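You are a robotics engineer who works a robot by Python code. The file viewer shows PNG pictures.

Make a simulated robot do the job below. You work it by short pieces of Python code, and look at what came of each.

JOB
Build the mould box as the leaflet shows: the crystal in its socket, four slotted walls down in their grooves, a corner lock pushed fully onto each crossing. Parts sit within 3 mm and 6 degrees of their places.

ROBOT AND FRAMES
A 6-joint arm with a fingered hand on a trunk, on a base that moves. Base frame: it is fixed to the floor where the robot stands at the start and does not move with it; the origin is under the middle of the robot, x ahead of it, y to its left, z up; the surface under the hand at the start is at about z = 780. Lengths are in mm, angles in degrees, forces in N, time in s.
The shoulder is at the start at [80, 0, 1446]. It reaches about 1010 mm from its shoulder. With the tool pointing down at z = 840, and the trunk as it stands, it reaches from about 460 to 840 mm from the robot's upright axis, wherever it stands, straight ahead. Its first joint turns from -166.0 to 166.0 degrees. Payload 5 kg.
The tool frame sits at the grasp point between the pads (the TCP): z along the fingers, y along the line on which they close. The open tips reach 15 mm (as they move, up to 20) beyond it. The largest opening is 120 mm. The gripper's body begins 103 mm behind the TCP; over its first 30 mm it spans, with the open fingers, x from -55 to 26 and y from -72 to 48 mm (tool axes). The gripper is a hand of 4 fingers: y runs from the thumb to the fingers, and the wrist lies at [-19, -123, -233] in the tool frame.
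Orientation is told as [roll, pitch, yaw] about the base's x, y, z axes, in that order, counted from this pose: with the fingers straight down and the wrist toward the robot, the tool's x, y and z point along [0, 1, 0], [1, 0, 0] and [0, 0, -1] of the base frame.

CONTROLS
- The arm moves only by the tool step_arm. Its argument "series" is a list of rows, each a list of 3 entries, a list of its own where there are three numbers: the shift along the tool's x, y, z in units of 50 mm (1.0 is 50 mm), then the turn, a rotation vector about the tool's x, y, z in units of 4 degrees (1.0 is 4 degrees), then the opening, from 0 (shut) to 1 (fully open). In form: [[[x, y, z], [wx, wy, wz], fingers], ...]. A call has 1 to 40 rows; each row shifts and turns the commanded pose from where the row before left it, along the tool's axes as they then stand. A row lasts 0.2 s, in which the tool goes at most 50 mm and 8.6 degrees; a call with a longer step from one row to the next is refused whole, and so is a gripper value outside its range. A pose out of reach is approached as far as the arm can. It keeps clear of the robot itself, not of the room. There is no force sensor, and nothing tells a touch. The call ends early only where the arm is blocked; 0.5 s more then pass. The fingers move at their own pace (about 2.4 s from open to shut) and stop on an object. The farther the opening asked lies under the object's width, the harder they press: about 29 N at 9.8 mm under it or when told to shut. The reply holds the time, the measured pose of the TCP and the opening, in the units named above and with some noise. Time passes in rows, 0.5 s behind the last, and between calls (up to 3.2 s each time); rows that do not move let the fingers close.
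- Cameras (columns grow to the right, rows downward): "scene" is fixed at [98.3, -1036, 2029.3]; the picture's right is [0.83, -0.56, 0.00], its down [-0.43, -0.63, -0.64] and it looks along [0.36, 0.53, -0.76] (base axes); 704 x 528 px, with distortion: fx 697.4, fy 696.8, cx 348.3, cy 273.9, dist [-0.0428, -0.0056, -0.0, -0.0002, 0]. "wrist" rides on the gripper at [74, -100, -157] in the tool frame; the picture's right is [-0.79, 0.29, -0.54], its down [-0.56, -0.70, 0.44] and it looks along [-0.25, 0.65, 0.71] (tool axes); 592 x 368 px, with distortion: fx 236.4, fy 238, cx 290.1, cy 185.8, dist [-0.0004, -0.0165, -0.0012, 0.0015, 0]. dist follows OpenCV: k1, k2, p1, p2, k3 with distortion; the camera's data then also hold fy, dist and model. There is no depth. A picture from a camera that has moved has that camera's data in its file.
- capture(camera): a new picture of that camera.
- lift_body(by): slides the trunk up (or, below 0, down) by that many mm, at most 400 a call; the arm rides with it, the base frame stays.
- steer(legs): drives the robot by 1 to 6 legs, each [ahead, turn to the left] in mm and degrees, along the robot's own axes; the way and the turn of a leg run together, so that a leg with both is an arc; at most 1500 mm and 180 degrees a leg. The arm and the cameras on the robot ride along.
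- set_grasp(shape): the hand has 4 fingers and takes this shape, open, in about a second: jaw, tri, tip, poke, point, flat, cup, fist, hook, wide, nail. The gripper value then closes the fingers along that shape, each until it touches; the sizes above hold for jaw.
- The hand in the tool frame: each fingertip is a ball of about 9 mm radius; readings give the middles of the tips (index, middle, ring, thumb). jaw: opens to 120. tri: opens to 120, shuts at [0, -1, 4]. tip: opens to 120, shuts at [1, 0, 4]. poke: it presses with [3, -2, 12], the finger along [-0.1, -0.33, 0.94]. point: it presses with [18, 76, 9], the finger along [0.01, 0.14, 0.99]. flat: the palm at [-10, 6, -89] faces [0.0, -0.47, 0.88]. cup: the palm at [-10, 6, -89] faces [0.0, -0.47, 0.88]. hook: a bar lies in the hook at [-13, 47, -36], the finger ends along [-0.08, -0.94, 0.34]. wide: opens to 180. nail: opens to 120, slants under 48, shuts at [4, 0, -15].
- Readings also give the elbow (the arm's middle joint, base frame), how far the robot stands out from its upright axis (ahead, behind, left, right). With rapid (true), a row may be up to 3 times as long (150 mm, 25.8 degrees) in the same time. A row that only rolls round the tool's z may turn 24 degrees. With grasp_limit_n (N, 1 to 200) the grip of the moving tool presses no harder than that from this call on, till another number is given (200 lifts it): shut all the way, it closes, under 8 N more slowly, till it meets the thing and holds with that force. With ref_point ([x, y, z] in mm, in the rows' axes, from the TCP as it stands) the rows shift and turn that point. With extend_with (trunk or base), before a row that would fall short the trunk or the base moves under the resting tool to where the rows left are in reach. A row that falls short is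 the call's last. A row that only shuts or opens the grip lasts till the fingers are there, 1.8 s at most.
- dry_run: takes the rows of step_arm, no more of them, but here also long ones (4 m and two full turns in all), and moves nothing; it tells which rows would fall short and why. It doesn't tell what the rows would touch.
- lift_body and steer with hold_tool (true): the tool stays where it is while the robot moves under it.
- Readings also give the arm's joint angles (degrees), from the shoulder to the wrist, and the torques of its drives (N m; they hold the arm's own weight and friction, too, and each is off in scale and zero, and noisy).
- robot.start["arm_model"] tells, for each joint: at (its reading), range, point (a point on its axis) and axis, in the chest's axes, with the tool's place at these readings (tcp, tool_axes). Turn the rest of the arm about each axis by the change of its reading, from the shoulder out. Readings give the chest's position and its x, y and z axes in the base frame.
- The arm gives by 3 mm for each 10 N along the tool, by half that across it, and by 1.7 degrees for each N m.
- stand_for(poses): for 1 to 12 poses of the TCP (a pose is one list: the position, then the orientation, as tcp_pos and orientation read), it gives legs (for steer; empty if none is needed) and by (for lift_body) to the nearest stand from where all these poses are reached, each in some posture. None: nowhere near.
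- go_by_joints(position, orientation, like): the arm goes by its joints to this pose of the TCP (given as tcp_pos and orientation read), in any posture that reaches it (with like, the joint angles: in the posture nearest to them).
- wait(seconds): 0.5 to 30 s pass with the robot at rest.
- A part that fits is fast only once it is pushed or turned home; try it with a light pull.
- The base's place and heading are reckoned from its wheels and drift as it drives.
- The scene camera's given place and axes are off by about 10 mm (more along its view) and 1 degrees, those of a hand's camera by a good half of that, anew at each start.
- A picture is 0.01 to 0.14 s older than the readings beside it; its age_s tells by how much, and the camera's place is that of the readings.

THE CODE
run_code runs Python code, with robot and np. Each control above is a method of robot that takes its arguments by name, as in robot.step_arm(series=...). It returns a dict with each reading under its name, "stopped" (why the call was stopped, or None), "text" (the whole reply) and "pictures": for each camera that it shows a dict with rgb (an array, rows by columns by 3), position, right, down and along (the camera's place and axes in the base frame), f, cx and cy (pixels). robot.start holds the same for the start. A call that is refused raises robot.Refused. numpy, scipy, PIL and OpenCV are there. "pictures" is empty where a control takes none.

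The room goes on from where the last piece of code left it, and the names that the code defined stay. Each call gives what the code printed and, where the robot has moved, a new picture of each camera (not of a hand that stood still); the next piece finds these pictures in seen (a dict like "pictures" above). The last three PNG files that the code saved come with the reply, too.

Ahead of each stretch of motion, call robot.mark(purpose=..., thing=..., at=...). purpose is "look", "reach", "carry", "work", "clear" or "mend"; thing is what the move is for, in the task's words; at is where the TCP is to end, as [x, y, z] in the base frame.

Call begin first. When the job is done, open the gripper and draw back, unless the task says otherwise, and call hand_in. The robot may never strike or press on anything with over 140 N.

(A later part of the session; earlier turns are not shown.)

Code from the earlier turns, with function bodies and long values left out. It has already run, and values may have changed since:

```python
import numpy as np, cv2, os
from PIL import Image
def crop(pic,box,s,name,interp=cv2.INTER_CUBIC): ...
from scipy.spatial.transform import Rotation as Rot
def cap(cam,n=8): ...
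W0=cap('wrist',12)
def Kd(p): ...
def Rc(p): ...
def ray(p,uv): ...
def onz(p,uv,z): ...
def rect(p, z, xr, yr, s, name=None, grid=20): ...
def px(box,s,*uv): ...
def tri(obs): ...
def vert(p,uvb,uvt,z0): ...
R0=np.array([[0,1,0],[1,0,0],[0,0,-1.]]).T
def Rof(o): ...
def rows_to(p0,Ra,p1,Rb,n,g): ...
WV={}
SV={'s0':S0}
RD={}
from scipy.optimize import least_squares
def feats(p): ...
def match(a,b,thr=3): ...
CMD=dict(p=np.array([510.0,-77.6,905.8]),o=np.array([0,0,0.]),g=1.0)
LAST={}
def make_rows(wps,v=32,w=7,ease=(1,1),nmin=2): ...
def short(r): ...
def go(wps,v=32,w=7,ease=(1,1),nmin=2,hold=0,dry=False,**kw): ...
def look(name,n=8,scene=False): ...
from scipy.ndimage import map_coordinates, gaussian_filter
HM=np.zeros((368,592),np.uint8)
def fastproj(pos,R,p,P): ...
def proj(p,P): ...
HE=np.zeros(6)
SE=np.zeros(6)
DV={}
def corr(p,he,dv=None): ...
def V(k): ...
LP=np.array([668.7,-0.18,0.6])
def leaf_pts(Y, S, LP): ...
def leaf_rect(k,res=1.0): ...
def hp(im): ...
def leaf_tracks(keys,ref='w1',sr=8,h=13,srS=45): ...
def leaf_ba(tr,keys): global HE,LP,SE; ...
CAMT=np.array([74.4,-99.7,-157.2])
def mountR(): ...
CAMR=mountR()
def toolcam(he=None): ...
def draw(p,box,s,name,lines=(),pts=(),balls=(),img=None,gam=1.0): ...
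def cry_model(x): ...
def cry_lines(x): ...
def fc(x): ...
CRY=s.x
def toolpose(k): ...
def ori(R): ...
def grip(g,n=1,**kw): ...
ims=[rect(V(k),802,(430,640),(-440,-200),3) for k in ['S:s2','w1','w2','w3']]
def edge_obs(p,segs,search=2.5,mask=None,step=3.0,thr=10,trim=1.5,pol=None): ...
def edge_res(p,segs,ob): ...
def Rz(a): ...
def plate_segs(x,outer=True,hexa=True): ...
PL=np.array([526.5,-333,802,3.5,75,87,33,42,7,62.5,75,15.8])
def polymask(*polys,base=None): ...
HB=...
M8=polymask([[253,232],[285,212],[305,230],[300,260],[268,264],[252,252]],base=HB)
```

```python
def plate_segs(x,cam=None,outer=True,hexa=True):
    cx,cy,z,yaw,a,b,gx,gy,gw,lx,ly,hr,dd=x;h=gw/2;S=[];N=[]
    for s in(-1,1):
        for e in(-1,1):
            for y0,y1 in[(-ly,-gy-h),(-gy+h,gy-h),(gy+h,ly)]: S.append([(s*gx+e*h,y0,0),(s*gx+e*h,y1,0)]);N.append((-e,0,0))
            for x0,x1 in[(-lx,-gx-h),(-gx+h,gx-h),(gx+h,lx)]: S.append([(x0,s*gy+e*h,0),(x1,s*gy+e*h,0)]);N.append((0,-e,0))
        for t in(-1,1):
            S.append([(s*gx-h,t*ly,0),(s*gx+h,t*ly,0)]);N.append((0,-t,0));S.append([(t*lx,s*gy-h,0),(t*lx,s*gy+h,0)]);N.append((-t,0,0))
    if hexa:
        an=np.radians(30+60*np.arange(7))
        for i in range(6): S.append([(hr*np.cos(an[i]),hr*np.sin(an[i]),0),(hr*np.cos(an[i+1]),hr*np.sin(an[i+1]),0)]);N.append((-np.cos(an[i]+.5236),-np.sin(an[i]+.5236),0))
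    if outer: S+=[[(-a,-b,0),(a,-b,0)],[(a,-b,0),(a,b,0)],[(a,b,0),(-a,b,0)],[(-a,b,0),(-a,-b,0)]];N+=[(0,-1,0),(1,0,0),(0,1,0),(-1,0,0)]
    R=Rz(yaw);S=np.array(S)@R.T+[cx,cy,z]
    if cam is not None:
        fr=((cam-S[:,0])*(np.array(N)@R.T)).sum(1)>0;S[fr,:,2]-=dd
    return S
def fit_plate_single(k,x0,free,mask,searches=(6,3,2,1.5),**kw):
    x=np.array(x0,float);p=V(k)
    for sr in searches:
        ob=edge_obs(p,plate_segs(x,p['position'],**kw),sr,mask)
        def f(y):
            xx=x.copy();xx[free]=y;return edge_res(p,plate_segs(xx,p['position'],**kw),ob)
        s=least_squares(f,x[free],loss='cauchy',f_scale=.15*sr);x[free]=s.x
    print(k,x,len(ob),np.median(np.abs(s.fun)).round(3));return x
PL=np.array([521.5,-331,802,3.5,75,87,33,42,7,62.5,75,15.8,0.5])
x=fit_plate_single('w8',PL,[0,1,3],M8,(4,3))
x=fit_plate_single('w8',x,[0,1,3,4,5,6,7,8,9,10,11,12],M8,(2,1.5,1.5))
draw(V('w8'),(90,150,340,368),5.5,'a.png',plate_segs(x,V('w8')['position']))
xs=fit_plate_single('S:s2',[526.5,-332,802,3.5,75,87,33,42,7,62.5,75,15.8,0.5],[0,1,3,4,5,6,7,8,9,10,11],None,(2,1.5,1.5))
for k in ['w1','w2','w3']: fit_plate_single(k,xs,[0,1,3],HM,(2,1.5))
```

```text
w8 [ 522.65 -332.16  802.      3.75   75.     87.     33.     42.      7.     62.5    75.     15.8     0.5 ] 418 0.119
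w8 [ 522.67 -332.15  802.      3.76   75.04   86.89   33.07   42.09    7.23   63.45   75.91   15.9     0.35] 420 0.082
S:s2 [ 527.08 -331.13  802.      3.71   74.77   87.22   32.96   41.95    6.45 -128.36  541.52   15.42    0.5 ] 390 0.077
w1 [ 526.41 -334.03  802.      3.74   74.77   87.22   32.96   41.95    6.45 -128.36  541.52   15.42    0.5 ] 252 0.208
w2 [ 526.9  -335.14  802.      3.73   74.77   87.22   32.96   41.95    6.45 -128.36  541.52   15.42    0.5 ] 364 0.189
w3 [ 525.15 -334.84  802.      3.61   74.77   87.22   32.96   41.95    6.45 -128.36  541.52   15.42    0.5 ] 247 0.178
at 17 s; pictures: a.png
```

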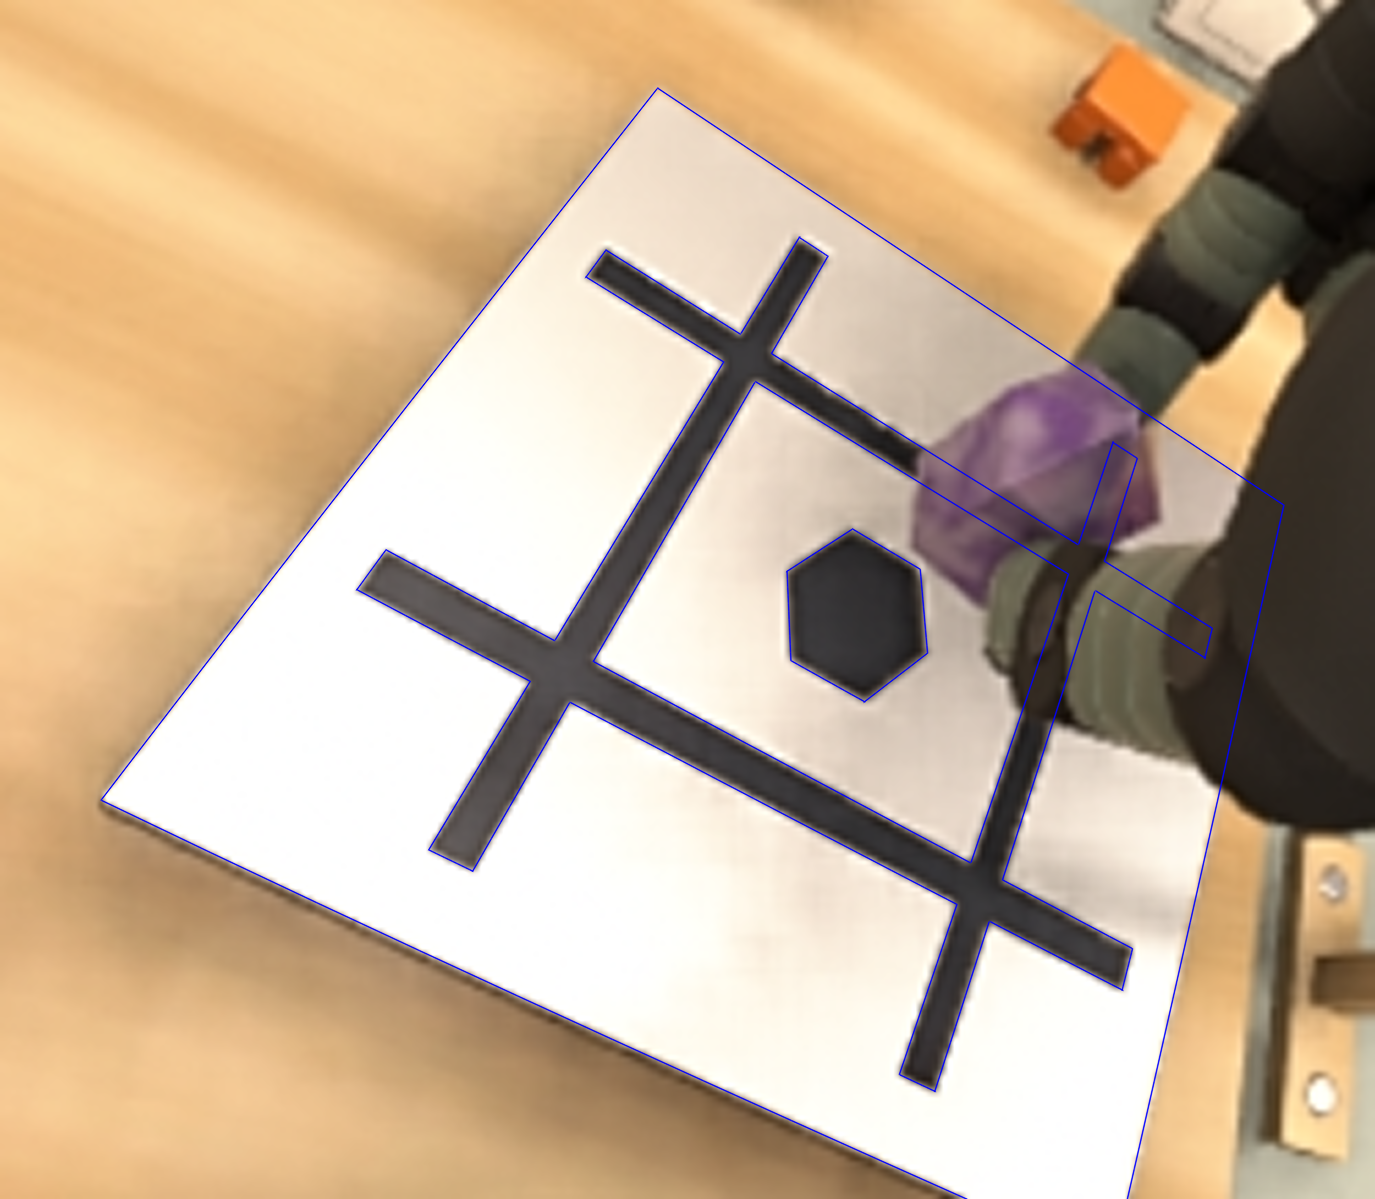

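```python
# wall local frame: x normal, y along, z up, origin bottom centre.  dims: L,H,T,slot pos,slot width,slot depth
def wall_edges(d,white):
    L,H,T,sp,sw,sd=d;l=L/2;t=T/2;E=[]   # (a,b,n1,n2)
    c=sw/2+3.5
    cuts=[(-l,-sp-c),(-sp+c,sp-c),(sp+c,l)]
    for s in(-1,1):
        for y0,y1 in (cuts if white else [(-l,l)]): E.append(((s*t,y0,H),(s*t,y1,H),(s,0,0),(0,0,1)))
        for y0,y1 in ([(-l,l)] if white else cuts): E.append(((s*t,y0,0),(s*t,y1,0),(s,0,0),(0,0,-1)))
        for e in(-1,1): E.append(((s*t,e*l,0),(s*t,e*l,H),(s,0,0),(0,e,0)))
        E.append(((-t,s*l,H),(t,s*l,H),(0,s,0),(0,0,1)));E.append(((-t,s*l,0),(t,s*l,0),(0,s,0),(0,0,-1)))
        for q in(-1,1):
            for e in(-1,1):
                y=q*sp+e*sw/2
                z0,z1=(H-sd,H-6) if white else (6,sd)
                E.append(((s*t,y,z0),(s*t,y,z1),(s,0,0),(s,0,0)))
    return np.array(E,float)
def poseR(q): return Rot.from_euler('xyz',q[3:6],degrees=True).as_matrix()
def place(E,q):
    R=poseR(q);F=E@R.T;F[:,:2]+=q[:3];return F
def vis(F,cam,m=0.03):
    d=cam-F[:,:2].mean(1);d/=np.linalg.norm(d,axis=1)[:,None]
    return ((d*F[:,2]).sum(1)>m)|((d*F[:,3]).sum(1)>m)
def hits(cam,P,q,lo,hi):
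    R=poseR(q);o=(cam-q[:3])@R;d=(P-q[:3])@R-o
    with np.errstate(divide='ignore',invalid='ignore'):
        t0=(np.array(lo)-o)/d;t1=(np.array(hi)-o)/d
    a=np.minimum(t0,t1).max(1);b=np.maximum(t0,t1).min(1)
    return (a<b)&(a<1)&(b>0)
WD={'w':np.array([150,56,6,42,7.5,28.]),'g':np.array([125,56,6,33,7.5,28.])}
WP={'w1':np.array([571.8,136.8,792,0,0,11]),'g1':np.array([506.8,124.6,792,0,0,11]),'w2':np.array([440,111,792,0,0,11]),'g2':np.array([374,98,792,0,0,11.])}
def wsegs(n,cam,q=None,d=None):
    F=place(wall_edges(WD[n[0]] if d is None else d,n[0]=='w'),WP[n] if q is None else q);return F[vis(F,cam)][:,:2]
def alls(k): return np.concatenate([wsegs(n,V(k)['position']) for n in WP])
draw(V('w1'),(0,100,200,360),5,'a.png',alls('w1'));draw(V('w2'),(0,20,200,360),4,'b.png',alls('w2'));draw(V('S:w8'),(160,175,290,285),9,'c.png',alls('S:w8'));
```

```text
at 17 s; pictures: a.png, b.png, c.png
```

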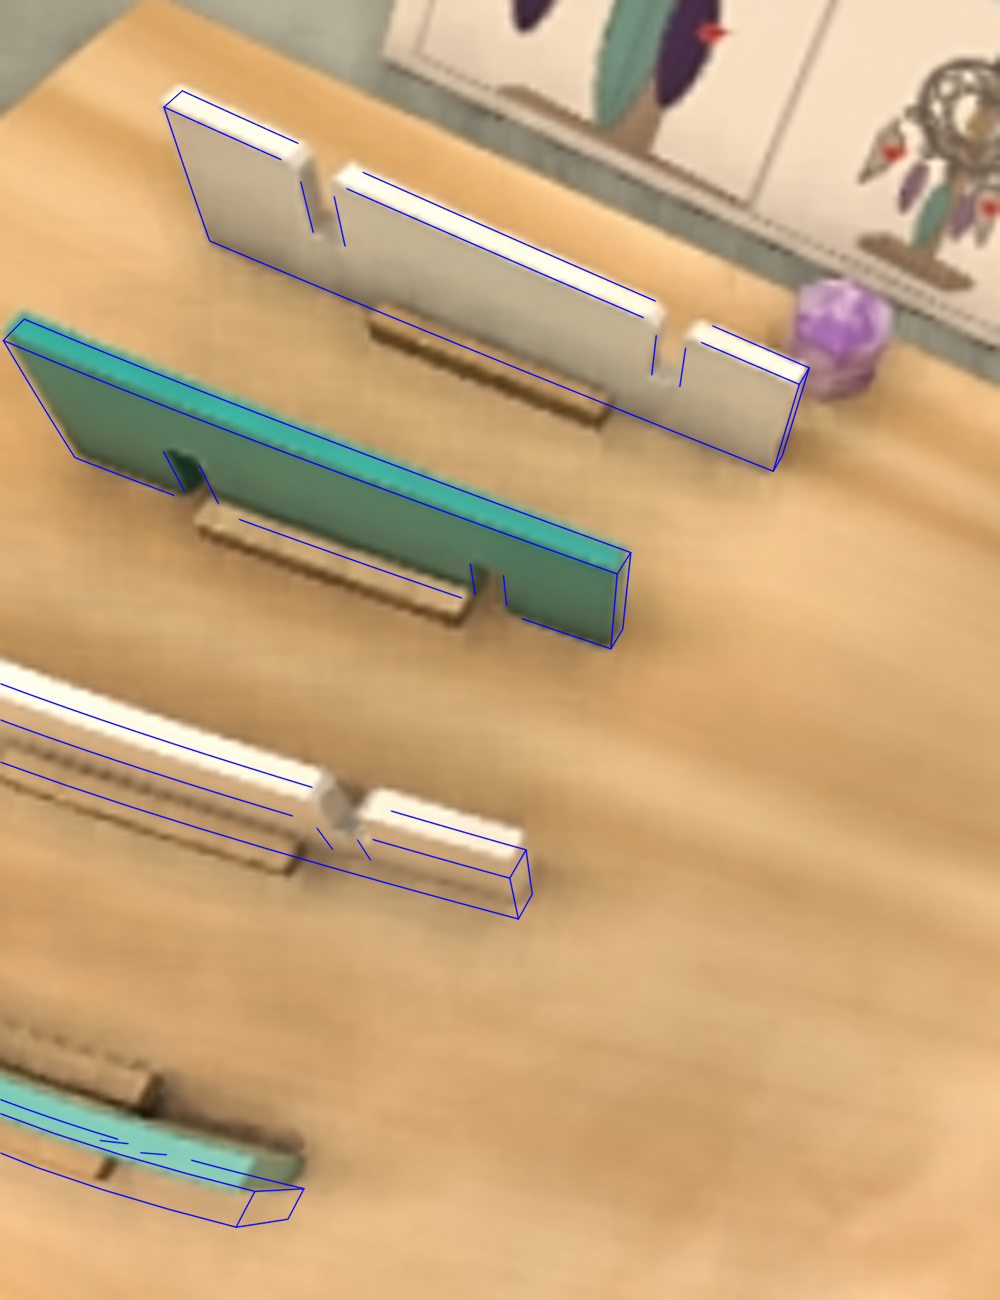

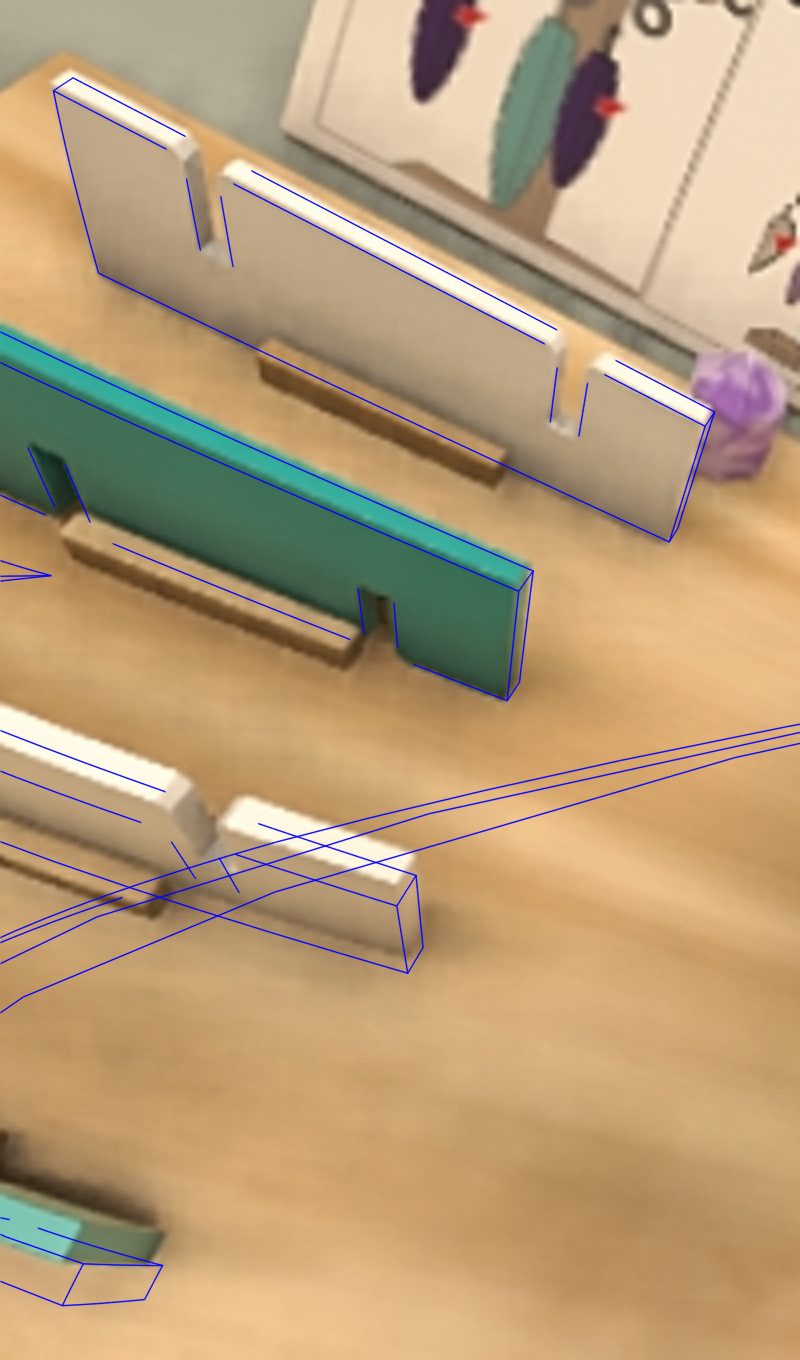

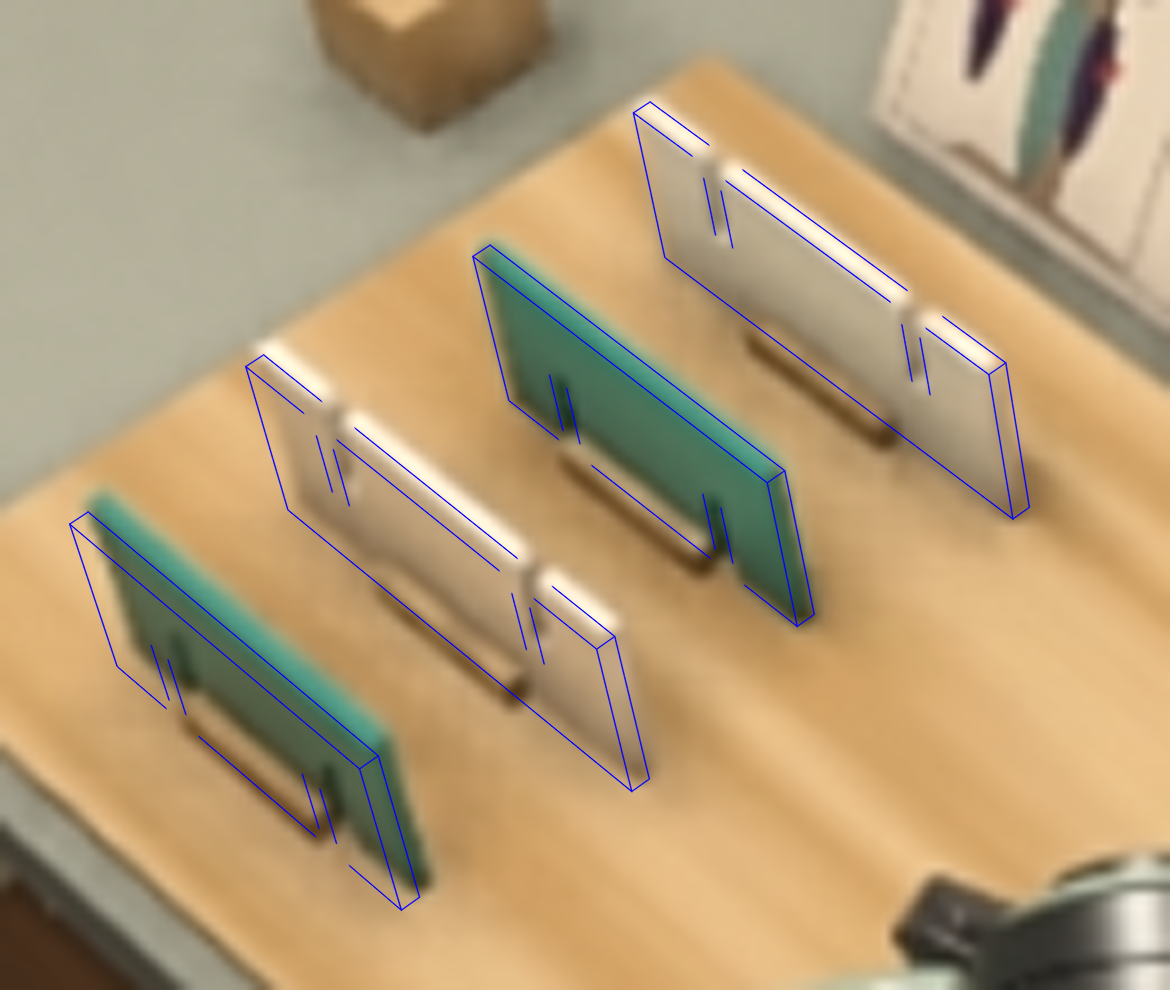

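```python
class BA:
    def __init__(s): s.x={};s.mu={};s.sg={};s.B=[]
    def par(s,n,v,sg,mu=None):
        v=np.array(v,float);s.x[n]=v.copy();s.mu[n]=v.copy() if mu is None else np.array(mu,float)*np.ones(len(v));s.sg[n]=np.ones(len(v))*sg
    def add(s,tag,names,f,sg,c=2.0): s.B.append((tag,names,f,sg,c))
    def drop(s,pre): s.B=[b for b in s.B if not b[0].startswith(pre)]
    def solve(s,it=6,show=False):
        idx={};n=0
        for k,v in s.x.items():
            fr=np.where(s.sg[k]>0)[0];idx[k]=(fr,np.arange(n,n+len(fr)));n+=len(fr)
        for _ in range(it):
            H=np.zeros((n,n));g=np.zeros(n)
            for k,(fr,ii) in idx.items():
                H[ii,ii]+=1/s.sg[k][fr]**2;g[ii]+=(s.x[k]-s.mu[k])[fr]/s.sg[k][fr]**2
            for tag,names,f,sg,c in s.B:
                a=[s.x[k] for k in names];r=f(*a)/sg
                if len(r)==0: continue
                J=[];I=[]
                for j,k in enumerate(names):
                    for q,i in zip(*idx[k]):
                        b=list(a);b[j]=a[j].copy();b[j][q]+=1e-4;J.append((f(*b)/sg-r)/1e-4);I.append(i)
                if not I: continue
                J=np.array(J).T;w=1/(1+(r/c)**2);H[np.ix_(I,I)]+=J.T@(J*w[:,None]);g[I]+=J.T@(w*r)
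            C=np.linalg.inv(H);d=-C@g
            for k,(fr,ii) in idx.items(): s.x[k][fr]+=d[ii]
        s.sd={}
        for k,(fr,ii) in idx.items(): s.sd[k]=np.zeros(len(s.x[k]));s.sd[k][fr]=np.sqrt(np.diag(C))[ii]
        if show:
            for tag,names,f,sg,c in s.B:
                r=f(*[s.x[k] for k in names])
                if len(r): print(tag,len(r),np.median(np.abs(r)).round(2),end=' | ')
            print()
def Rc(p):
    if 'R' in p: return p['R']
    M=np.array([p['right'],p['down'],p['along']]).T
    u,s,vt=np.linalg.svd(M);return u@vt
def rv2R(v): return cv2.Rodrigues(np.radians(np.asarray(v,float)))[0]
def corr(p,he,dv=None):
    if 'R' not in p: p['R']=Rc(p)
    R=p['R'];pos=p['position']+R@he[:3];R=R@rv2R(he[3:])
    if dv is not None: pos=pos+dv[:3];R=rv2R(dv[3:])@R
    q=dict(p);q.update(position=pos,R=R,right=R[:,0],down=R[:,1],along=R[:,2]);return q
def toolcam(he=None):
    p=dict(W0);p.update(position=CAMT,R=CAMR);return corr(p,HE if he is None else he)
G=BA()
G.par('HE',HE,[4,4,4,.5,.5,.5],0);G.par('SE',SE,[10,10,20,1,1,1],0);G.par('zero',np.zeros(6),0)
G.par('LP',LP,[50,1,1])
VS=[.55,.55,.55,.08,.08,.08]
def addview(k,sg=VS):
    if 'dv'+k not in G.x: G.par('dv'+k,DV.get(k,np.zeros(6)),sg,0)
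def camn(k): 
    if k.startswith('S:'): return ['SE','zero'],SV[k[2:]]
    addview(k);return ['HE','dv'+k],WV[k]
addview('w0',[3,3,.55,.08,.08,.3]);addview('w1',[1.5,.6,.8,.1,.2,.08])
def sync():
    global HE,SE,LP,PL
    HE,SE,LP=G.x['HE'],G.x['SE'],G.x['LP'];PL=G.x.get('PL',PL)
    for k in G.x:
        if k.startswith('dv'): DV[k[2:]]=G.x[k]
        if k.startswith('WP'): WP[k[2:]]=G.x[k]
        if k.startswith('WD'): WD[k[2:]]=G.x[k]
keys=['w0','w1','w2','w3','w4','w5','w6','S:s2']
tr=leaf_tracks(keys,sr=7,srS=6);tr=sorted(tr,key=lambda t:-len(t[1]))[:90:2]
G.par('LQ',np.array([[t[0][1],t[0][2]-780] for t in tr]).ravel(),100)
for k in keys:
    ii=np.array([i for i,t in enumerate(tr) if k in t[1]]);uv=np.array([t[1][k] for t in tr if k in t[1]]);cn,p=camn(k)
    def f(he,dv,lp,lq,ii=ii,uv=uv,p=p):
        q=lq.reshape(-1,2)[ii];return (proj(corr(p,he,dv),leaf_pts(q[:,0],q[:,1],lp))-uv).ravel()
    G.add('leaf '+k,cn+['LP','LQ'],f,.15)
G.par('PL',x,[20,20,20,5,.3,.3,.3,.3,1,2,2,1,1]);G.mu['PL'][4:8]=[75,87,33,42]
def add_plate(k,mask,sr,occ=(),hexa=True,sg=.35,name='PL'):
    G.drop('plate '+k+' ');cn,p=camn(k);v=V(k);S=plate_segs(G.x[name],v['position'],hexa=hexa);ob=edge_obs(v,S,sr,mask)
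    if len(ob):
        i=ob[:,0].astype(int);P=S[i,0]+(S[i,1]-S[i,0])*ob[:,1:2];ok=np.ones(len(ob),bool)
        for q,lo,hi in occ: ok&=~hits(v['position'],P,q,lo,hi)
        ob=ob[ok]
    G.add('plate '+k+' ',cn+[name],lambda he,dv,pl:edge_res(corr(p,he,dv),plate_segs(pl,v['position'],hexa=hexa),ob),sg,1.0)
WP['w2'][:2]+=[4,2];WP['g2'][:2]+=[7,2]
for n in WP: G.par('WP'+n,WP[n],[20,20,10,.05,1.5,5])
for n in WD: G.par('WD'+n,WD[n],[3,3,1,1,1,0])
def wbox(n,m=1.5,q=None):
    L,H,T=WD[n[0]][:3];return (WP[n] if q is None else q),(-T/2-m,-L/2-m,-m),(T/2+m,L/2+m,H+m)
def add_wall(k,n,mask,sr,others=None,sg=.5):
    G.drop('wall %s %s '%(k,n));cn,p=camn(k);v=V(k);F=place(wall_edges(WD[n[0]],n[0]=='w'),WP[n]);sel=vis(F,v['position']);S=F[sel][:,:2]
    ob=edge_obs(v,S,sr,mask,thr=8)
    if len(ob):
        i=ob[:,0].astype(int);P=S[i,0]+(S[i,1]-S[i,0])*ob[:,1:2];ok=~hits(v['position'],P,WP[n],(-14,-33,-1),(14,33,9))
        for m in (WP if others is None else others):
            if m!=n: ok&=~hits(v['position'],P,*wbox(m))
        ob=ob[ok]
    G.add('wall %s %s '%(k,n),cn+['WP'+n,'WD'+n[0]],lambda he,dv,q,d:edge_res(corr(p,he,dv),place(wall_edges(d,n[0]=='w'),q)[sel][:,:2],ob),sg,1.0)
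# walls share the board's height
G.add('zw',['WP'+n for n in WP],lambda a,b,c,d:np.array([a[2]-b[2],a[2]-c[2],a[2]-d[2]]),.1,100)
# index fingertip as seen (tool frame)
tipobs=[(RD['w5']['fingertips'][0],px((220,170),8,627,306)),(RD['w6']['fingertips'][0],px((240,180),8,466,226)),(RD['w2']['fingertips'][0],px((230,160),5.6,1137-700,124))]
G.add('tips',['HE'],lambda he:np.concatenate([(proj(toolcam(he),t)-uv).ravel() for t,uv in tipobs]),.8,3)
import time;t0=time.time()
G.x['PL'][:2]=[526.3,-334];
for k in ['w1','w2','w3']: add_plate(k,HM,2.5,sg=.6)
G.x['PL'][:2]=[527,-331.1];add_plate('S:s2',None,2)
G.x['PL'][:2]=[522.67,-332.15];add_plate('w8',M8,2)
for sr in (3,2,1.5):
    for k in ['w0','w1','w2','w3','w4','S:w8']:
        for n in WP: add_wall(k,n,None if k[0]=='S' else HM,min(sr,1.5) if k[0]=='S' else sr)
    G.solve(5,show=sr==1.5);sync()
    for k in ['w1','w2','w3']: add_plate(k,HM,1.5,sg=.6)
    add_plate('S:s2',None,1.5);add_plate('w8',M8,1.5)
def report(*pre):
    for k in G.x:
        if k.startswith(pre): print(k,G.x[k],'+-',G.sd[k])
report('HE','SE','PL','W','dv');print(time.time()-t0, CAMR@HE[:3],CAMR@HE[3:])
```

```text
leaf w0 84 0.02 | leaf w1 90 0.02 | leaf w2 56 0.03 | leaf w3 62 0.02 | leaf w4 66 0.03 | leaf w5 56 0.04 | leaf w6 48 0.04 | leaf S:s2 90 0.04 | zw 3 0.02 | tips 6 0.23 | plate w1  131 0.15 | plate w2  182 0.12 | plate w3  141 0.13 | plate S:s2  234 0.16 | plate w8  421 0.08 | wall w0 w1  96 0.1 | wall w0 g1  58 0.07 | wall w0 w2  41 0.13 | wall w1 w1  125 0.15 | wall w1 g1  122 0.06 | wall w1 w2  74 0.09 | wall w1 g2  27 0.28 | wall w2 w1  176 0.09 | wall w2 g1  134 0.07 | wall w2 w2  82 0.09 | wall w2 g2  37 0.12 | wall w3 w1  149 0.15 | wall w3 g1  68 0.16 | wall w4 w1  14 0.08 | wall w4 g1  34 0.13 | wall S:w8 w1  47 0.2 | wall S:w8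 g1  40 0.1 | wall S:w8 w2  44 0.14 | wall S:w8 g2  45 0.3 | 
HE [0.46 0.73 0.17 0.28 0.27 0.4 ] +- [0.54 0.62 1.15 0.09 0.07 0.1 ]
SE [-6.68 -8.7  -6.26 -0.33 -0.77  1.87] +- [2.88 2.08 2.81 0.07 0.09 0.11]
dvw0 [-0.73 -0.14  0.08  0.04 -0.01  0.08] +- [0.48 0.41 0.31 0.05 0.05 0.04]
dvw1 [ 0.4  -0.01 -0.57 -0.11 -0.04  0.01] +- [0.44 0.35 0.34 0.04 0.06 0.04]
dvw2 [-0.82  0.62 -0.79  0.08  0.04  0.11] +- [0.37 0.33 0.27 0.04 0.05 0.04]
dvw3 [ 0.39 -1.03  0.18 -0.   -0.01  0.01] +- [0.27 0.25 0.23 0.04 0.04 0.03]
dvw4 [ 0.01  0.85 -0.02 -0.   -0.02  0.01] +- [0.31 0.29 0.24 0.04 0.05 0.04]
dvw5 [ 0.28 -0.36  0.39 -0.    0.02 -0.06] +- [0.31 0.29 0.25 0.04 0.05 0.04]
dvw6 [-0.29  0.01 -0.37  0.08  0.05 -0.01] +- [0.31 0.29 0.26 0.04 0.05 0.04]
PL [ 523.31 -331.06  803.99    3.1    74.98   86.84   33.06   42.07    7.28   63.48   75.9    15.9     0.84] +- [0.81 0.69 0.87 0.14 0.13 0.15 0.06 0.08 0.06 0.15 0.18 0.09 0.14]
WPw1 [573.09 138.81 789.95   0.03  -0.07  10.07] +- [0.64 0.78 0.9  0.05 0.13 0.14]
WPg1 [508.85 127.31 790.     0.    -0.09  10.04] +- [0.65 0.86 0.9  0.05 0.1  0.14]
WPw2 [444.63 115.88 789.93   0.01   0.03  10.  ] +- [0.69 0.94 0.9  0.05 0.11 0.15]
WPg2 [379.68 104.27 789.93  -0.01   1.55  10.79] +- [0.76 1.05 0.9  0.05 0.19 0.23]
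WDw [149.89  59.93   6.06  42.02   6.77  28.  ] +- [0.3  0.24 0.04 0.12 0.18 0.  ]
WDg [124.54  59.73   5.83  33.04   6.89  28.  ] +- [0.36 0.24 0.05 0.16 0.27 0.  ]
dvw8 [ 0.4  -0.11  0.8  -0.04 -0.12 -0.09] +- [0.5  0.44 0.36 0.06 0.07 0.05]
10.664466619491577 [-0.81 -0.27  0.19] [-0.47  0.15  0.26]
at 17 s; pictures: none, as the robot has not moved
```

```python
s=least_squares(fc,CRY,loss='soft_l1',f_scale=.5);CRY=s.x;print(CRY,np.abs(s.fun).mean())
for k in ['w2','w3','w4','w5','w6','w8']:
    p,R=toolpose(k);print(k,p,ori(R),RD[k]['tcp_pos'],RD[k]['orientation'],WV[k].get('cmd'))
CD=np.array([15,30.5,44.])
def cry_edges(d):
    R,h,ha=d;a=np.radians(30+60*np.arange(7));E=[];up=np.array([0,0,1.])
    B=np.c_[R*np.cos(a),R*np.sin(a),0*a];N=np.c_[np.cos(a+np.pi/6),np.sin(a+np.pi/6),0*a]
    M=N*(ha-h)+up*R*.866;M/=np.linalg.norm(M,axis=1)[:,None]
    for i in range(6):
        j=(i-1)%6
        E+=[(B[i],B[i+1],N[i],-up),(B[i]+h*up,B[i+1]+h*up,N[i],M[i]),(B[i],B[i]+h*up,N[i],N[j]),(B[i]+h*up,ha*up,M[i],M[j])]
    return np.array(E)
# 'level' tool frame: tool frame with base-like axes (x fingers side, y left, z up), origin TCP
def levelcam(k):
    t=toolcam();q=dict(WV[k]);R=R0@t['R'];q.update(position=R0@t['position'],R=R);return q
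def fit_obj(views,Efun,q0,sg,searches=(3,2,1.5),sig=.3,thr=8,mu=None,filt=None,step=3.0):
    q=np.array(q0,float);mu=q.copy() if mu is None else np.array(mu,float);sg=np.array(sg,float)
    for sr in searches:
        O=[]
        for p,m in views:
            F=Efun(q);sel=vis(F,p['position']);ob=edge_obs(p,F[sel][:,:2],sr,m,thr=thr,step=step)
            if filt is not None and len(ob):
                S=F[sel];i=ob[:,0].astype(int);P=S[i,0]+(S[i,1]-S[i,0])*ob[:,1:2];ob=ob[filt(p,P,q)]
            O.append((p,sel,ob))
        for it in range(6):
            fr=lambda y:np.concatenate([edge_res(p,Efun(y)[sel][:,:2],ob) for p,sel,ob in O])/sig
            r=fr(q);J=np.array([(fr(q+1e-4*e)-r)/1e-4 for e in np.eye(len(q))]).T;w=1/(1+(r/max(1,sr/1.5))**2)
            H=J.T@(J*w[:,None])+np.diag(1/sg**2);q=q-np.linalg.solve(H,J.T@(w*r)+(q-mu)/sg**2)
    print('fit',q,'+-',np.sqrt(np.diag(np.linalg.inv(H))),[len(o[2]) for o in O],np.median(np.abs(r*sig)).round(2))
    LAST['O']=O
    return q
def show(p,F,box,s,name=None,gam=1.0,ob=None):
    c=draw(p,box,s,None,F[vis(F,p['position'])][:,:2],gam=gam)
    if ob is not None:
        for o in ob: cv2.circle(c,tuple(np.round((o[2:4]-box[:2]+.5)*s-.5).astype(int).tolist()),2,(255,0,0),-1)
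    if name: Image.fromarray(c).save(name)
    return c
TH=polymask([[268,268],[270,254],[277,247],[293,247],[312,245],[330,215],[360,160],[375,107],[420,112],[480,130],[540,135],[592,155],[592,368],[500,368],[428,256],[345,304],[310,300],[278,288]])
cE=lambda q:place(cry_edges(CD),q)
lc=levelcam('w8')
HC=fit_obj([(lc,TH)],cE,[-.5,4,-28,0,0,0],[.7,4,.7,4,3,5],searches=(3,2,1.5,1.5),step=2)
show(lc,cE(HC),(240,195,320,275),12,'a.png',ob=LAST['O'][0][2]);
HC7=fit_obj([(levelcam('w7'),TH)],cE,HC,[.7,4,.7,4,3,5],searches=(2,1.5),step=2,mu=[-.5,4,-28,0,0,0])
```

```text
[626.6   73.5  791.53  -2.52  14.97  30.1   43.32] 0.363699661227889
w2 [509.89 -76.99 905.22] [0.08 0.01 0.04] [509.6, -77.8, 905.3] [0.0, 0.0, -0.1] None
w3 [574.3    0.81 905.77] [  0.04   0.03 -30.18] [574.0, -0.0, 906.8] [0.1, 0.1, -30.2] (array([575.,   0., 905.]), array([  0.,   0., -30.]))
w4 [620.76  67.11 885.26] [  0.08   0.18 -59.82] [620.3, 66.3, 885.9] [0.0, 0.1, -59.8] (array([622.,  66., 885.]), array([  0.,   0., -60.]))
w5 [625.82  71.48 839.39] [  0.01   0.23 -61.81] [625.3, 71.2, 839.3] [0.0, 0.1, -61.8] (array([626.44,  71.1 , 839.  ]), array([  0.,   0., -62.]))
w6 [624.64  71.93 817.44] [ -0.01   0.23 -61.79] [624.1, 71.2, 818.4] [-0.1, 0.1, -61.8] (array([626.14,  71.1 , 817.7 ]), array([  0.,   0., -62.]))
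w8 [ 529.09 -335.75  880.14] [ 0.04 -0.22  3.44] [527.9, -335.2, 880.8] [0.0, -0.2, 3.5] (array([ 529., -335.,  880.]), array([0. , 0. , 3.5]))
fit [ -0.84   7.81 -27.46   4.3    0.09   2.  ] +- [0.28 0.17 0.48 0.32 0.32 0.53] [79] 0.56
fit [  0.04   6.19 -27.82   1.07   0.98  -3.  ] +- [0.31 0.18 0.49 0.31 0.38 0.67] [83] 0.37
at 17 s; pictures: a.png
```

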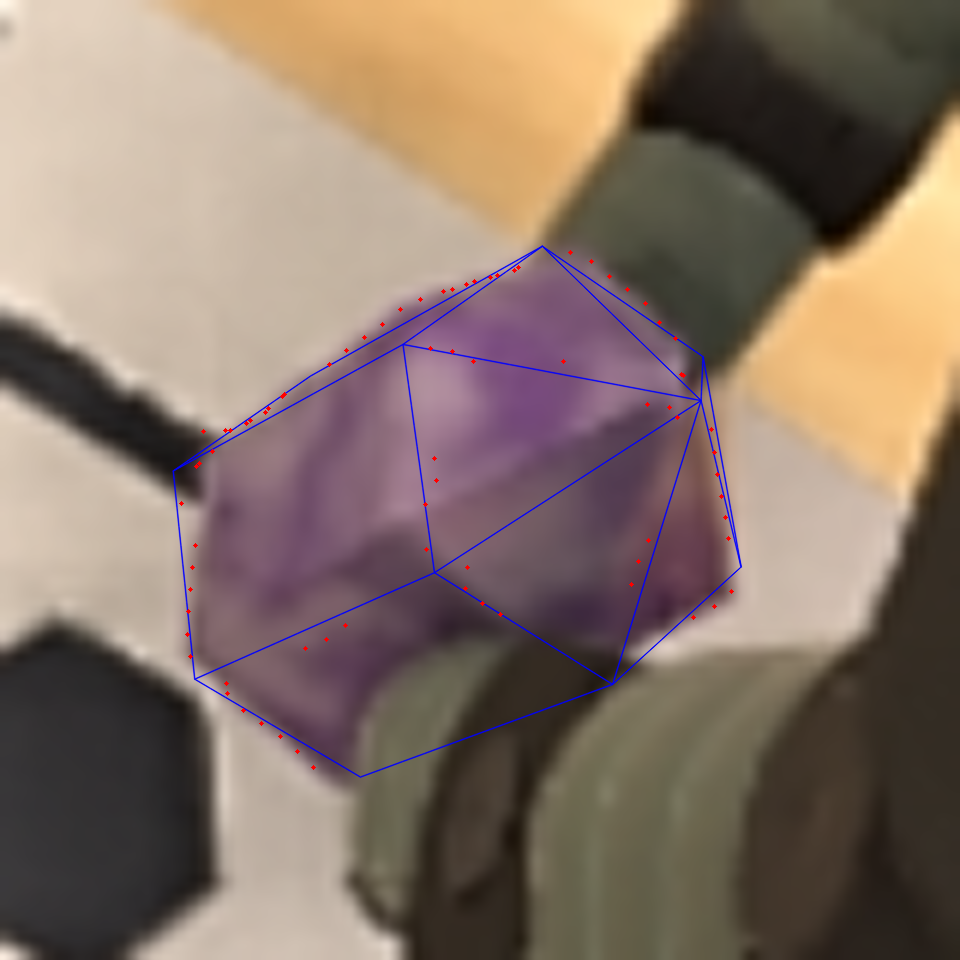

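```python
b8=(240,195)
pk=[('b',px(b8,12,205,462,188,650,345,790)),('s',px(b8,12,410,305,575,250,735,597,400,528)),('a',px(b8,12,688,362))]
def f(q):
    m=cry_model([0,0,0,0,15,30.3,43.5]);res=[]
    for t,uv in pk:
        P=m[t]@poseR(q).T+q[:3];d=uv[:,None]-proj(lc,P)[None];i=np.linalg.norm(d,axis=2).argmin(1);res.append(d[np.arange(len(uv)),i].ravel()/.5)
    return np.r_[np.concatenate(res),(q[2]+27)/2]
for y0 in(-15,0,15):
    s=least_squares(f,[0,5,-27,0,0,y0]);print(s.x,s.cost)
s=least_squares(f,[0,5,-27,0,0,-15])
CD=np.array([15,30.3,43.5])
HC=fit_obj([(lc,TH)],cE,s.x,[1,4,1,4,3,5],searches=(1.5,1.2,1.2),step=1.5,mu=[s.x[0],s.x[1],-27,0,0,s.x[5]])
a=show(lc,cE(HC),(240,195,320,275),9,None,ob=LAST['O'][0][2]);
l7=levelcam('w7')
HC7=fit_obj([(l7,TH)],cE,HC,[1,4,1,4,3,5],searches=(1.5,1.2,1.2),step=1.5,mu=[s.x[0],s.x[1],-27,0,0,s.x[5]])
b=show(l7,cE(HC7),(240,195,320,275),9,None,ob=LAST['O'][0][2],gam=.7);Image.fromarray(np.hstack([a,b])).save('a.png')
l6=levelcam('w6');p,R=toolpose('w6');RL=R@R0.T
q6=np.r_[RL.T@(CRY[:3]-p),0,0,CRY[3]+61.8];print(q6)
q6=fit_obj([(l6,polymask([[262,262],[300,258],[300,300],[262,300]]))],cE,q6,[3,3,1,.3,.3,5],searches=(1.5,1.2,1.2),step=1.5)
show(l6,cE(q6),(240,195,320,275),9,'b.png',ob=LAST['O'][0][2],gam=.7);
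```

```text
[ -1.96   6.22 -26.3   -0.62   2.   -10.96] 7.163539073111791
[ -1.96   6.22 -26.3   -0.62   2.   -10.96] 7.163539073188935
[ -1.96   6.22 -26.3   -0.62   2.   -10.96] 7.163539073113997
fit [ -2.4    6.87 -25.75   0.77   3.07 -10.96] +- [0.25 0.15 0.46 0.26 0.32 0.38] [123] 0.19
fit [ -1.87   6.4  -25.81   0.72   2.26  -9.94] +- [0.31 0.15 0.5  0.22 0.29 0.4 ] [130] 0.21
[ -0.36   2.47 -25.92   0.     0.    59.28]
fit [ -1.6    3.25 -24.26   0.4   -0.14  59.95] +- [0.2  0.15 0.34 0.19 0.16 0.36] [153] 0.26
at 17 s; pictures: a.png, b.png
```

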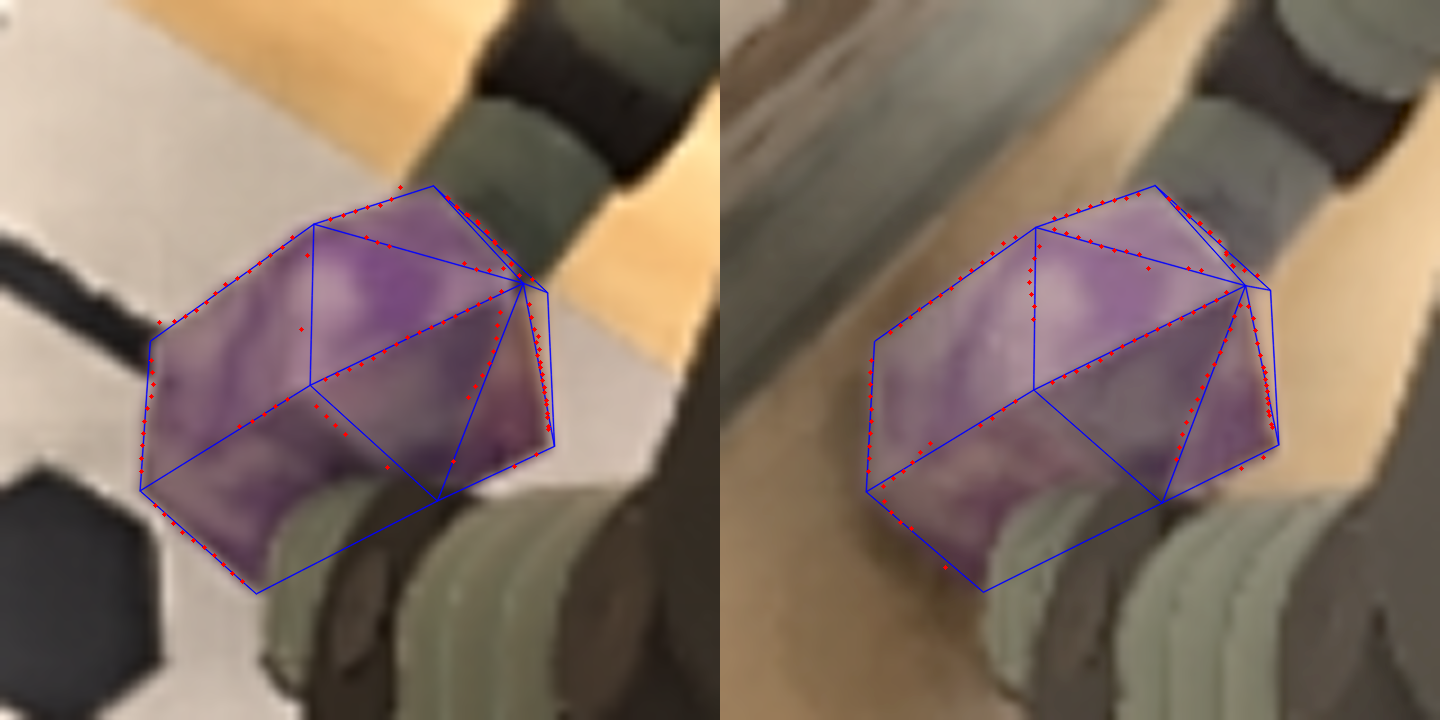

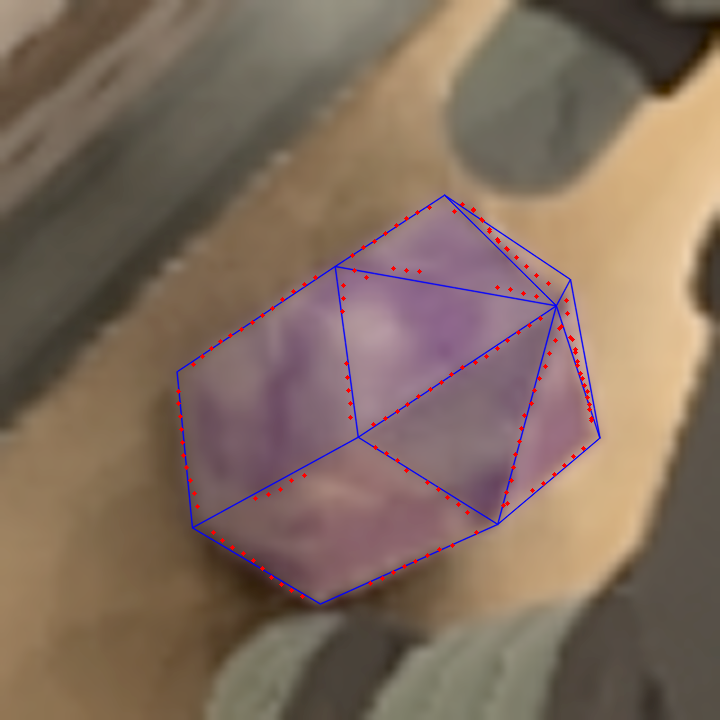

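```python
M5=polymask([[262,266],[300,262],[300,300],[262,300]]);M6=polymask([[262,262],[300,258],[300,300],[262,300]])
cE2=lambda y:place(cry_edges(y[4:7]),np.r_[y[:3],0,0,y[3]])
y=fit_obj([(V('w0'),None),(V('w3'),None),(V('w4'),None),(V('w5'),M5),(V('w6'),M6)],cE2,[626.6,73.5,790.5,-2.5,15,31,44.5],[3,3,2,3,1,2,2],searches=(1.5,1.2,1.2),step=1.5)
CD=y[4:7];zc=y[2]-toolpose('w6')[0][2];print(zc)
for c,nm in[(lc,'w8'),(l7,'w7')]:
    q=fit_obj([(c,TH)],cE,[-1,6,zc,0,1,-10],[1,4,.3,4,3,5],searches=(1.5,1.2,1.2),step=1.5)
    if nm=='w8': HC=q
```

```text
fit [626.54  73.62 791.2   -2.28  15.07  30.56  46.18] +- [0.02 0.04 0.15 0.17 0.02 0.16 0.18] [90, 123, 106, 126, 147] 0.25
-26.248549238020928
fit [ -1.89   6.45 -26.21  -0.44   0.62 -10.81] +- [0.16 0.12 0.25 0.19 0.2  0.38] [120] 0.16
fit [ -1.34   6.01 -26.29  -0.37   0.11  -9.9 ] +- [0.2  0.12 0.27 0.18 0.26 0.4 ] [121] 0.22
at 17 s; pictures: none, as the robot has not moved
```

```python
def levelpose(k):
    p,R=toolpose(k);return p,R@R0.T
def loc(k,mask,occ=(),srs=(3,1.5),hexa=True):
    for sr in srs:
        add_plate(k,mask,sr,occ,hexa);G.solve(3);sync()
    p,R=toolpose(k);print(k,'tool',p,ori(R),'cmd',WV[k]['cmd'][0],WV[k]['cmd'][1],'dv',DV[k])
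def held(k,q):
    p,RL=levelpose(k);return np.r_[p+RL@q[:3],Rot.from_matrix(RL@poseR(q)).as_euler('xyz',degrees=True)]
go([((526.2,-336.2,836.5),13.8,0)],v=20)
look('w9',scene=True)
loc('w9',M8)
l9=levelcam('w9')
HC9=fit_obj([(l9,TH)],cE,[-1.6,6.3,-26.5,0,0,-10.5],[1,4,.3,4,3,5],searches=(1.5,1.2,1.2),step=1.5)
qw=held('w9',HC9);print('crystal',qw,'plate',PL[:4])
a=draw(V('w9'),(220,195,320,295),8,None,list(plate_segs(PL,V('w9')['position']))+list(cE(qw)[vis(cE(qw),V('w9')['position'])][:,:2]))
vs=V('S:w9');b=draw(vs,(318,320,368,370),16,None,list(plate_segs(PL,vs['position']))+list(cE(qw)[vis(cE(qw),vs['position'])][:,:2]))
Image.fromarray(np.hstack([a,b])).save('a.png')
```

```text
cmd [ 526.2 -336.2  836.5] [ 0.   0.  13.8] | t 18.0 tcp [526.7, -336.0, 834.8] ori [0.0, 0.0, 13.6] w 23.2 tips [[0.4, 18.9, 5.4], [-11.3, -1.8, -68.8], [-32.2, -4.2, -78.2], [1.3, -21.0, 2.5]] stopped None
w9 tool [ 528.03 -335.73  835.78] [ 0.02  0.05 13.65] cmd [ 526.2 -336.2  836.5] [ 0.   0.  13.8] dv [ 0.64 -0.08 -0.01 -0.04 -0.02  0.03]
fit [ -2.2    6.93 -26.13  -1.01   0.32 -13.16] +- [0.16 0.11 0.26 0.17 0.2  0.36] [124] 0.18
crystal [ 524.23 -329.51  809.65   -1.      0.37    0.49] plate [ 522.9  -330.97  803.91    3.02]
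at 18 s; pictures: scene, wrist, a.png
```

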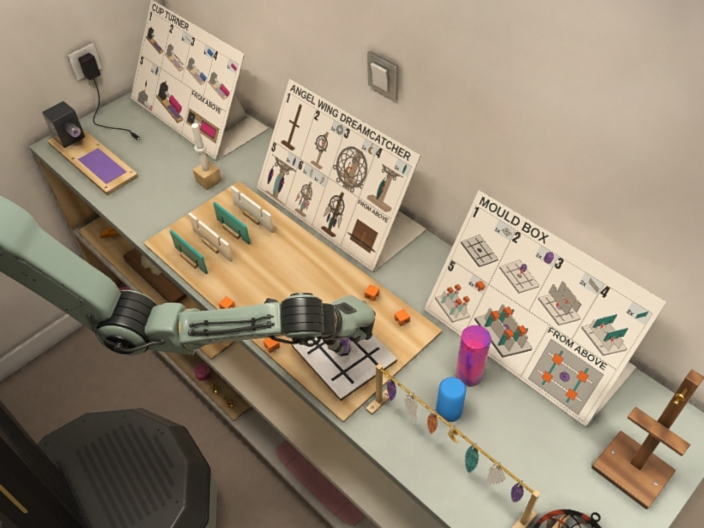

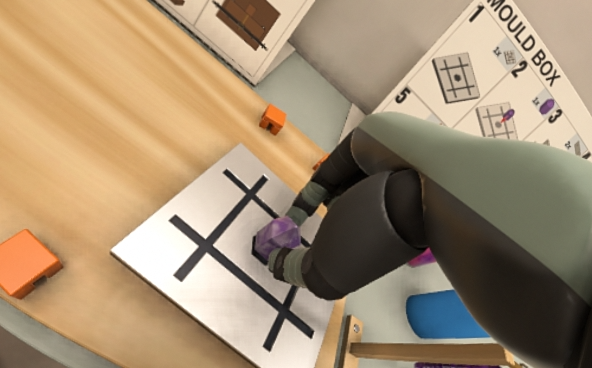

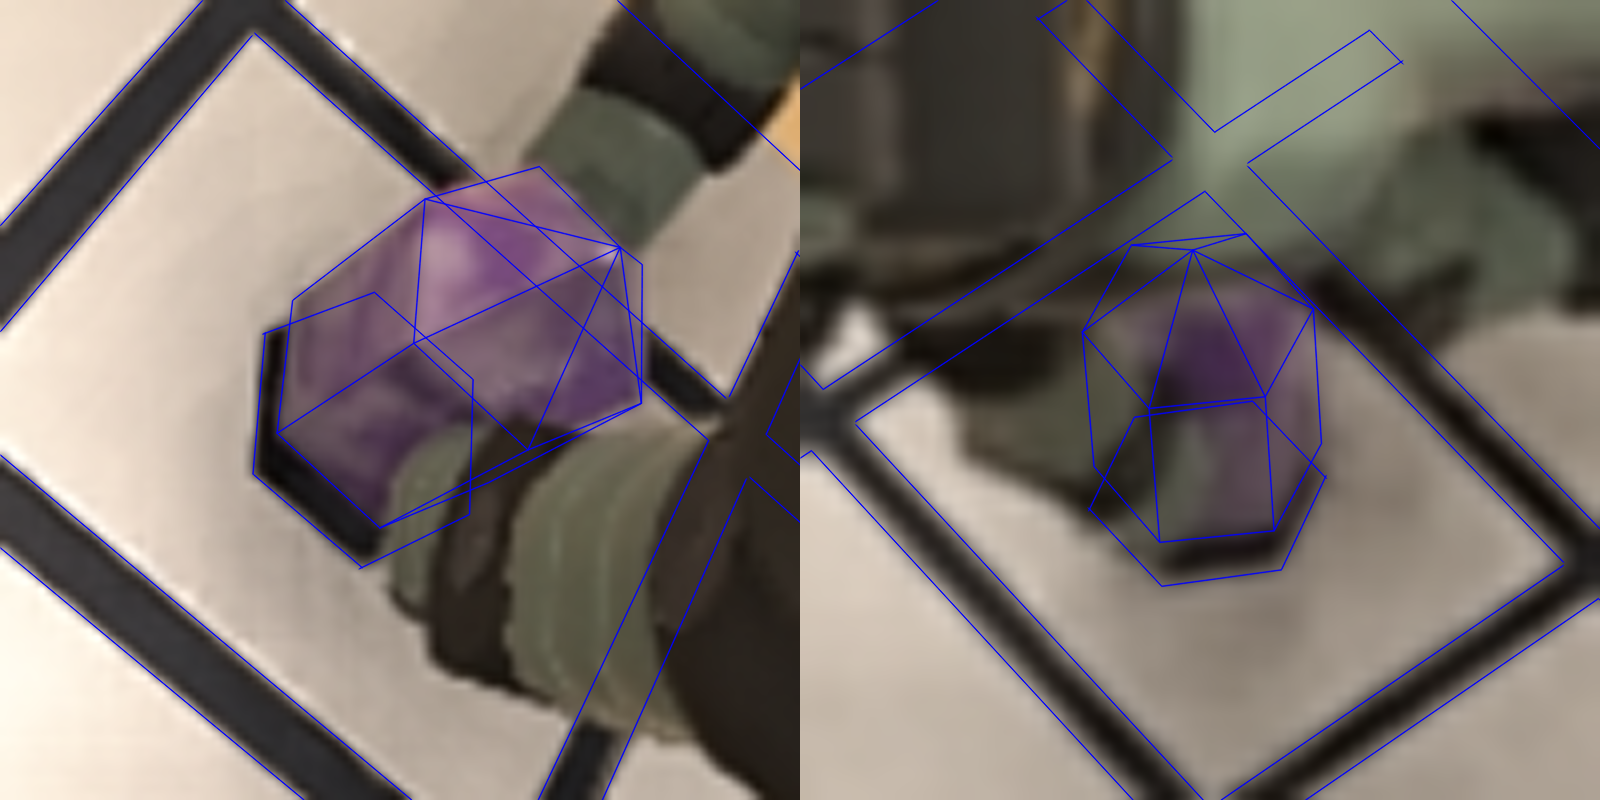

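```python
c=CMD['p'].copy()
go([(c+[-1.1,-1.2,-2.5],16.8,0),(c+[-1.1,-1.2,-4.5],16.8,0),(c+[-1.1,-1.2,-10.5],16.8,0)],v=3,w=2.5,ease=(0,0))
look('w10',n=4,scene=True)
loc('w10',M8)
HC10=fit_obj([(levelcam('w10'),TH)],cE,[-2.2,6.9,-26.2,0,0,-13.5],[1,4,.5,4,3,5],searches=(1.5,1.2,1.2),step=1.5,filt=lambda p,P,q:P[:,2]>-20)
qw=held('w10',HC10);print('crystal',qw,'plate',PL[:4])
def showcry(k,qw):
    a=draw(V(k),(220,195,320,295),8,None,list(plate_segs(PL,V(k)['position']))+list(cE(qw)[vis(cE(qw),V(k)['position'])][:,:2]))
    b=draw(V(k),(220,195,320,295),8,None)
    Image.fromarray(np.hstack([a,b])).save('a.png')
showcry('w10',qw);print(LAST['r']['joint torques'],RD['w9']['joint torques'])
```

```text
cmd [ 525.1 -337.4  826. ] [ 0.   0.  16.8] | t 19.7 tcp [523.7, -338.0, 825.9] ori [0.0, 0.0, 16.8] w 19.8 tips [[3.9, 6.3, 1.1], [-11.0, -3.5, -69.5], [-32.2, -4.2, -78.2], [1.7, -8.9, -0.2]] stopped None
w10 tool [ 524.46 -337.94  825.74] [ 0.11  0.11 16.82] cmd [ 525.1 -337.4  826. ] [ 0.   0.  16.8] dv [ 0.57  0.33  0.04 -0.03 -0.02  0.02]
fit [ -1.54   6.96 -25.82   1.3   -1.8  -17.66] +- [0.65 0.51 0.46 0.52 1.1  0.59] [41] 0.24
crystal [ 520.91 -331.68  799.93    1.37   -1.66   -0.85] plate [ 522.77 -331.15  803.75    2.99]
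[1.1, 23.04, 0.7, 7.85, 1.13, 0.87, 0.14] [0.98, 22.95, 0.22, 8.22, 1.12, 0.93, 0.13]
at 20 s; pictures: scene, wrist, a.png
```

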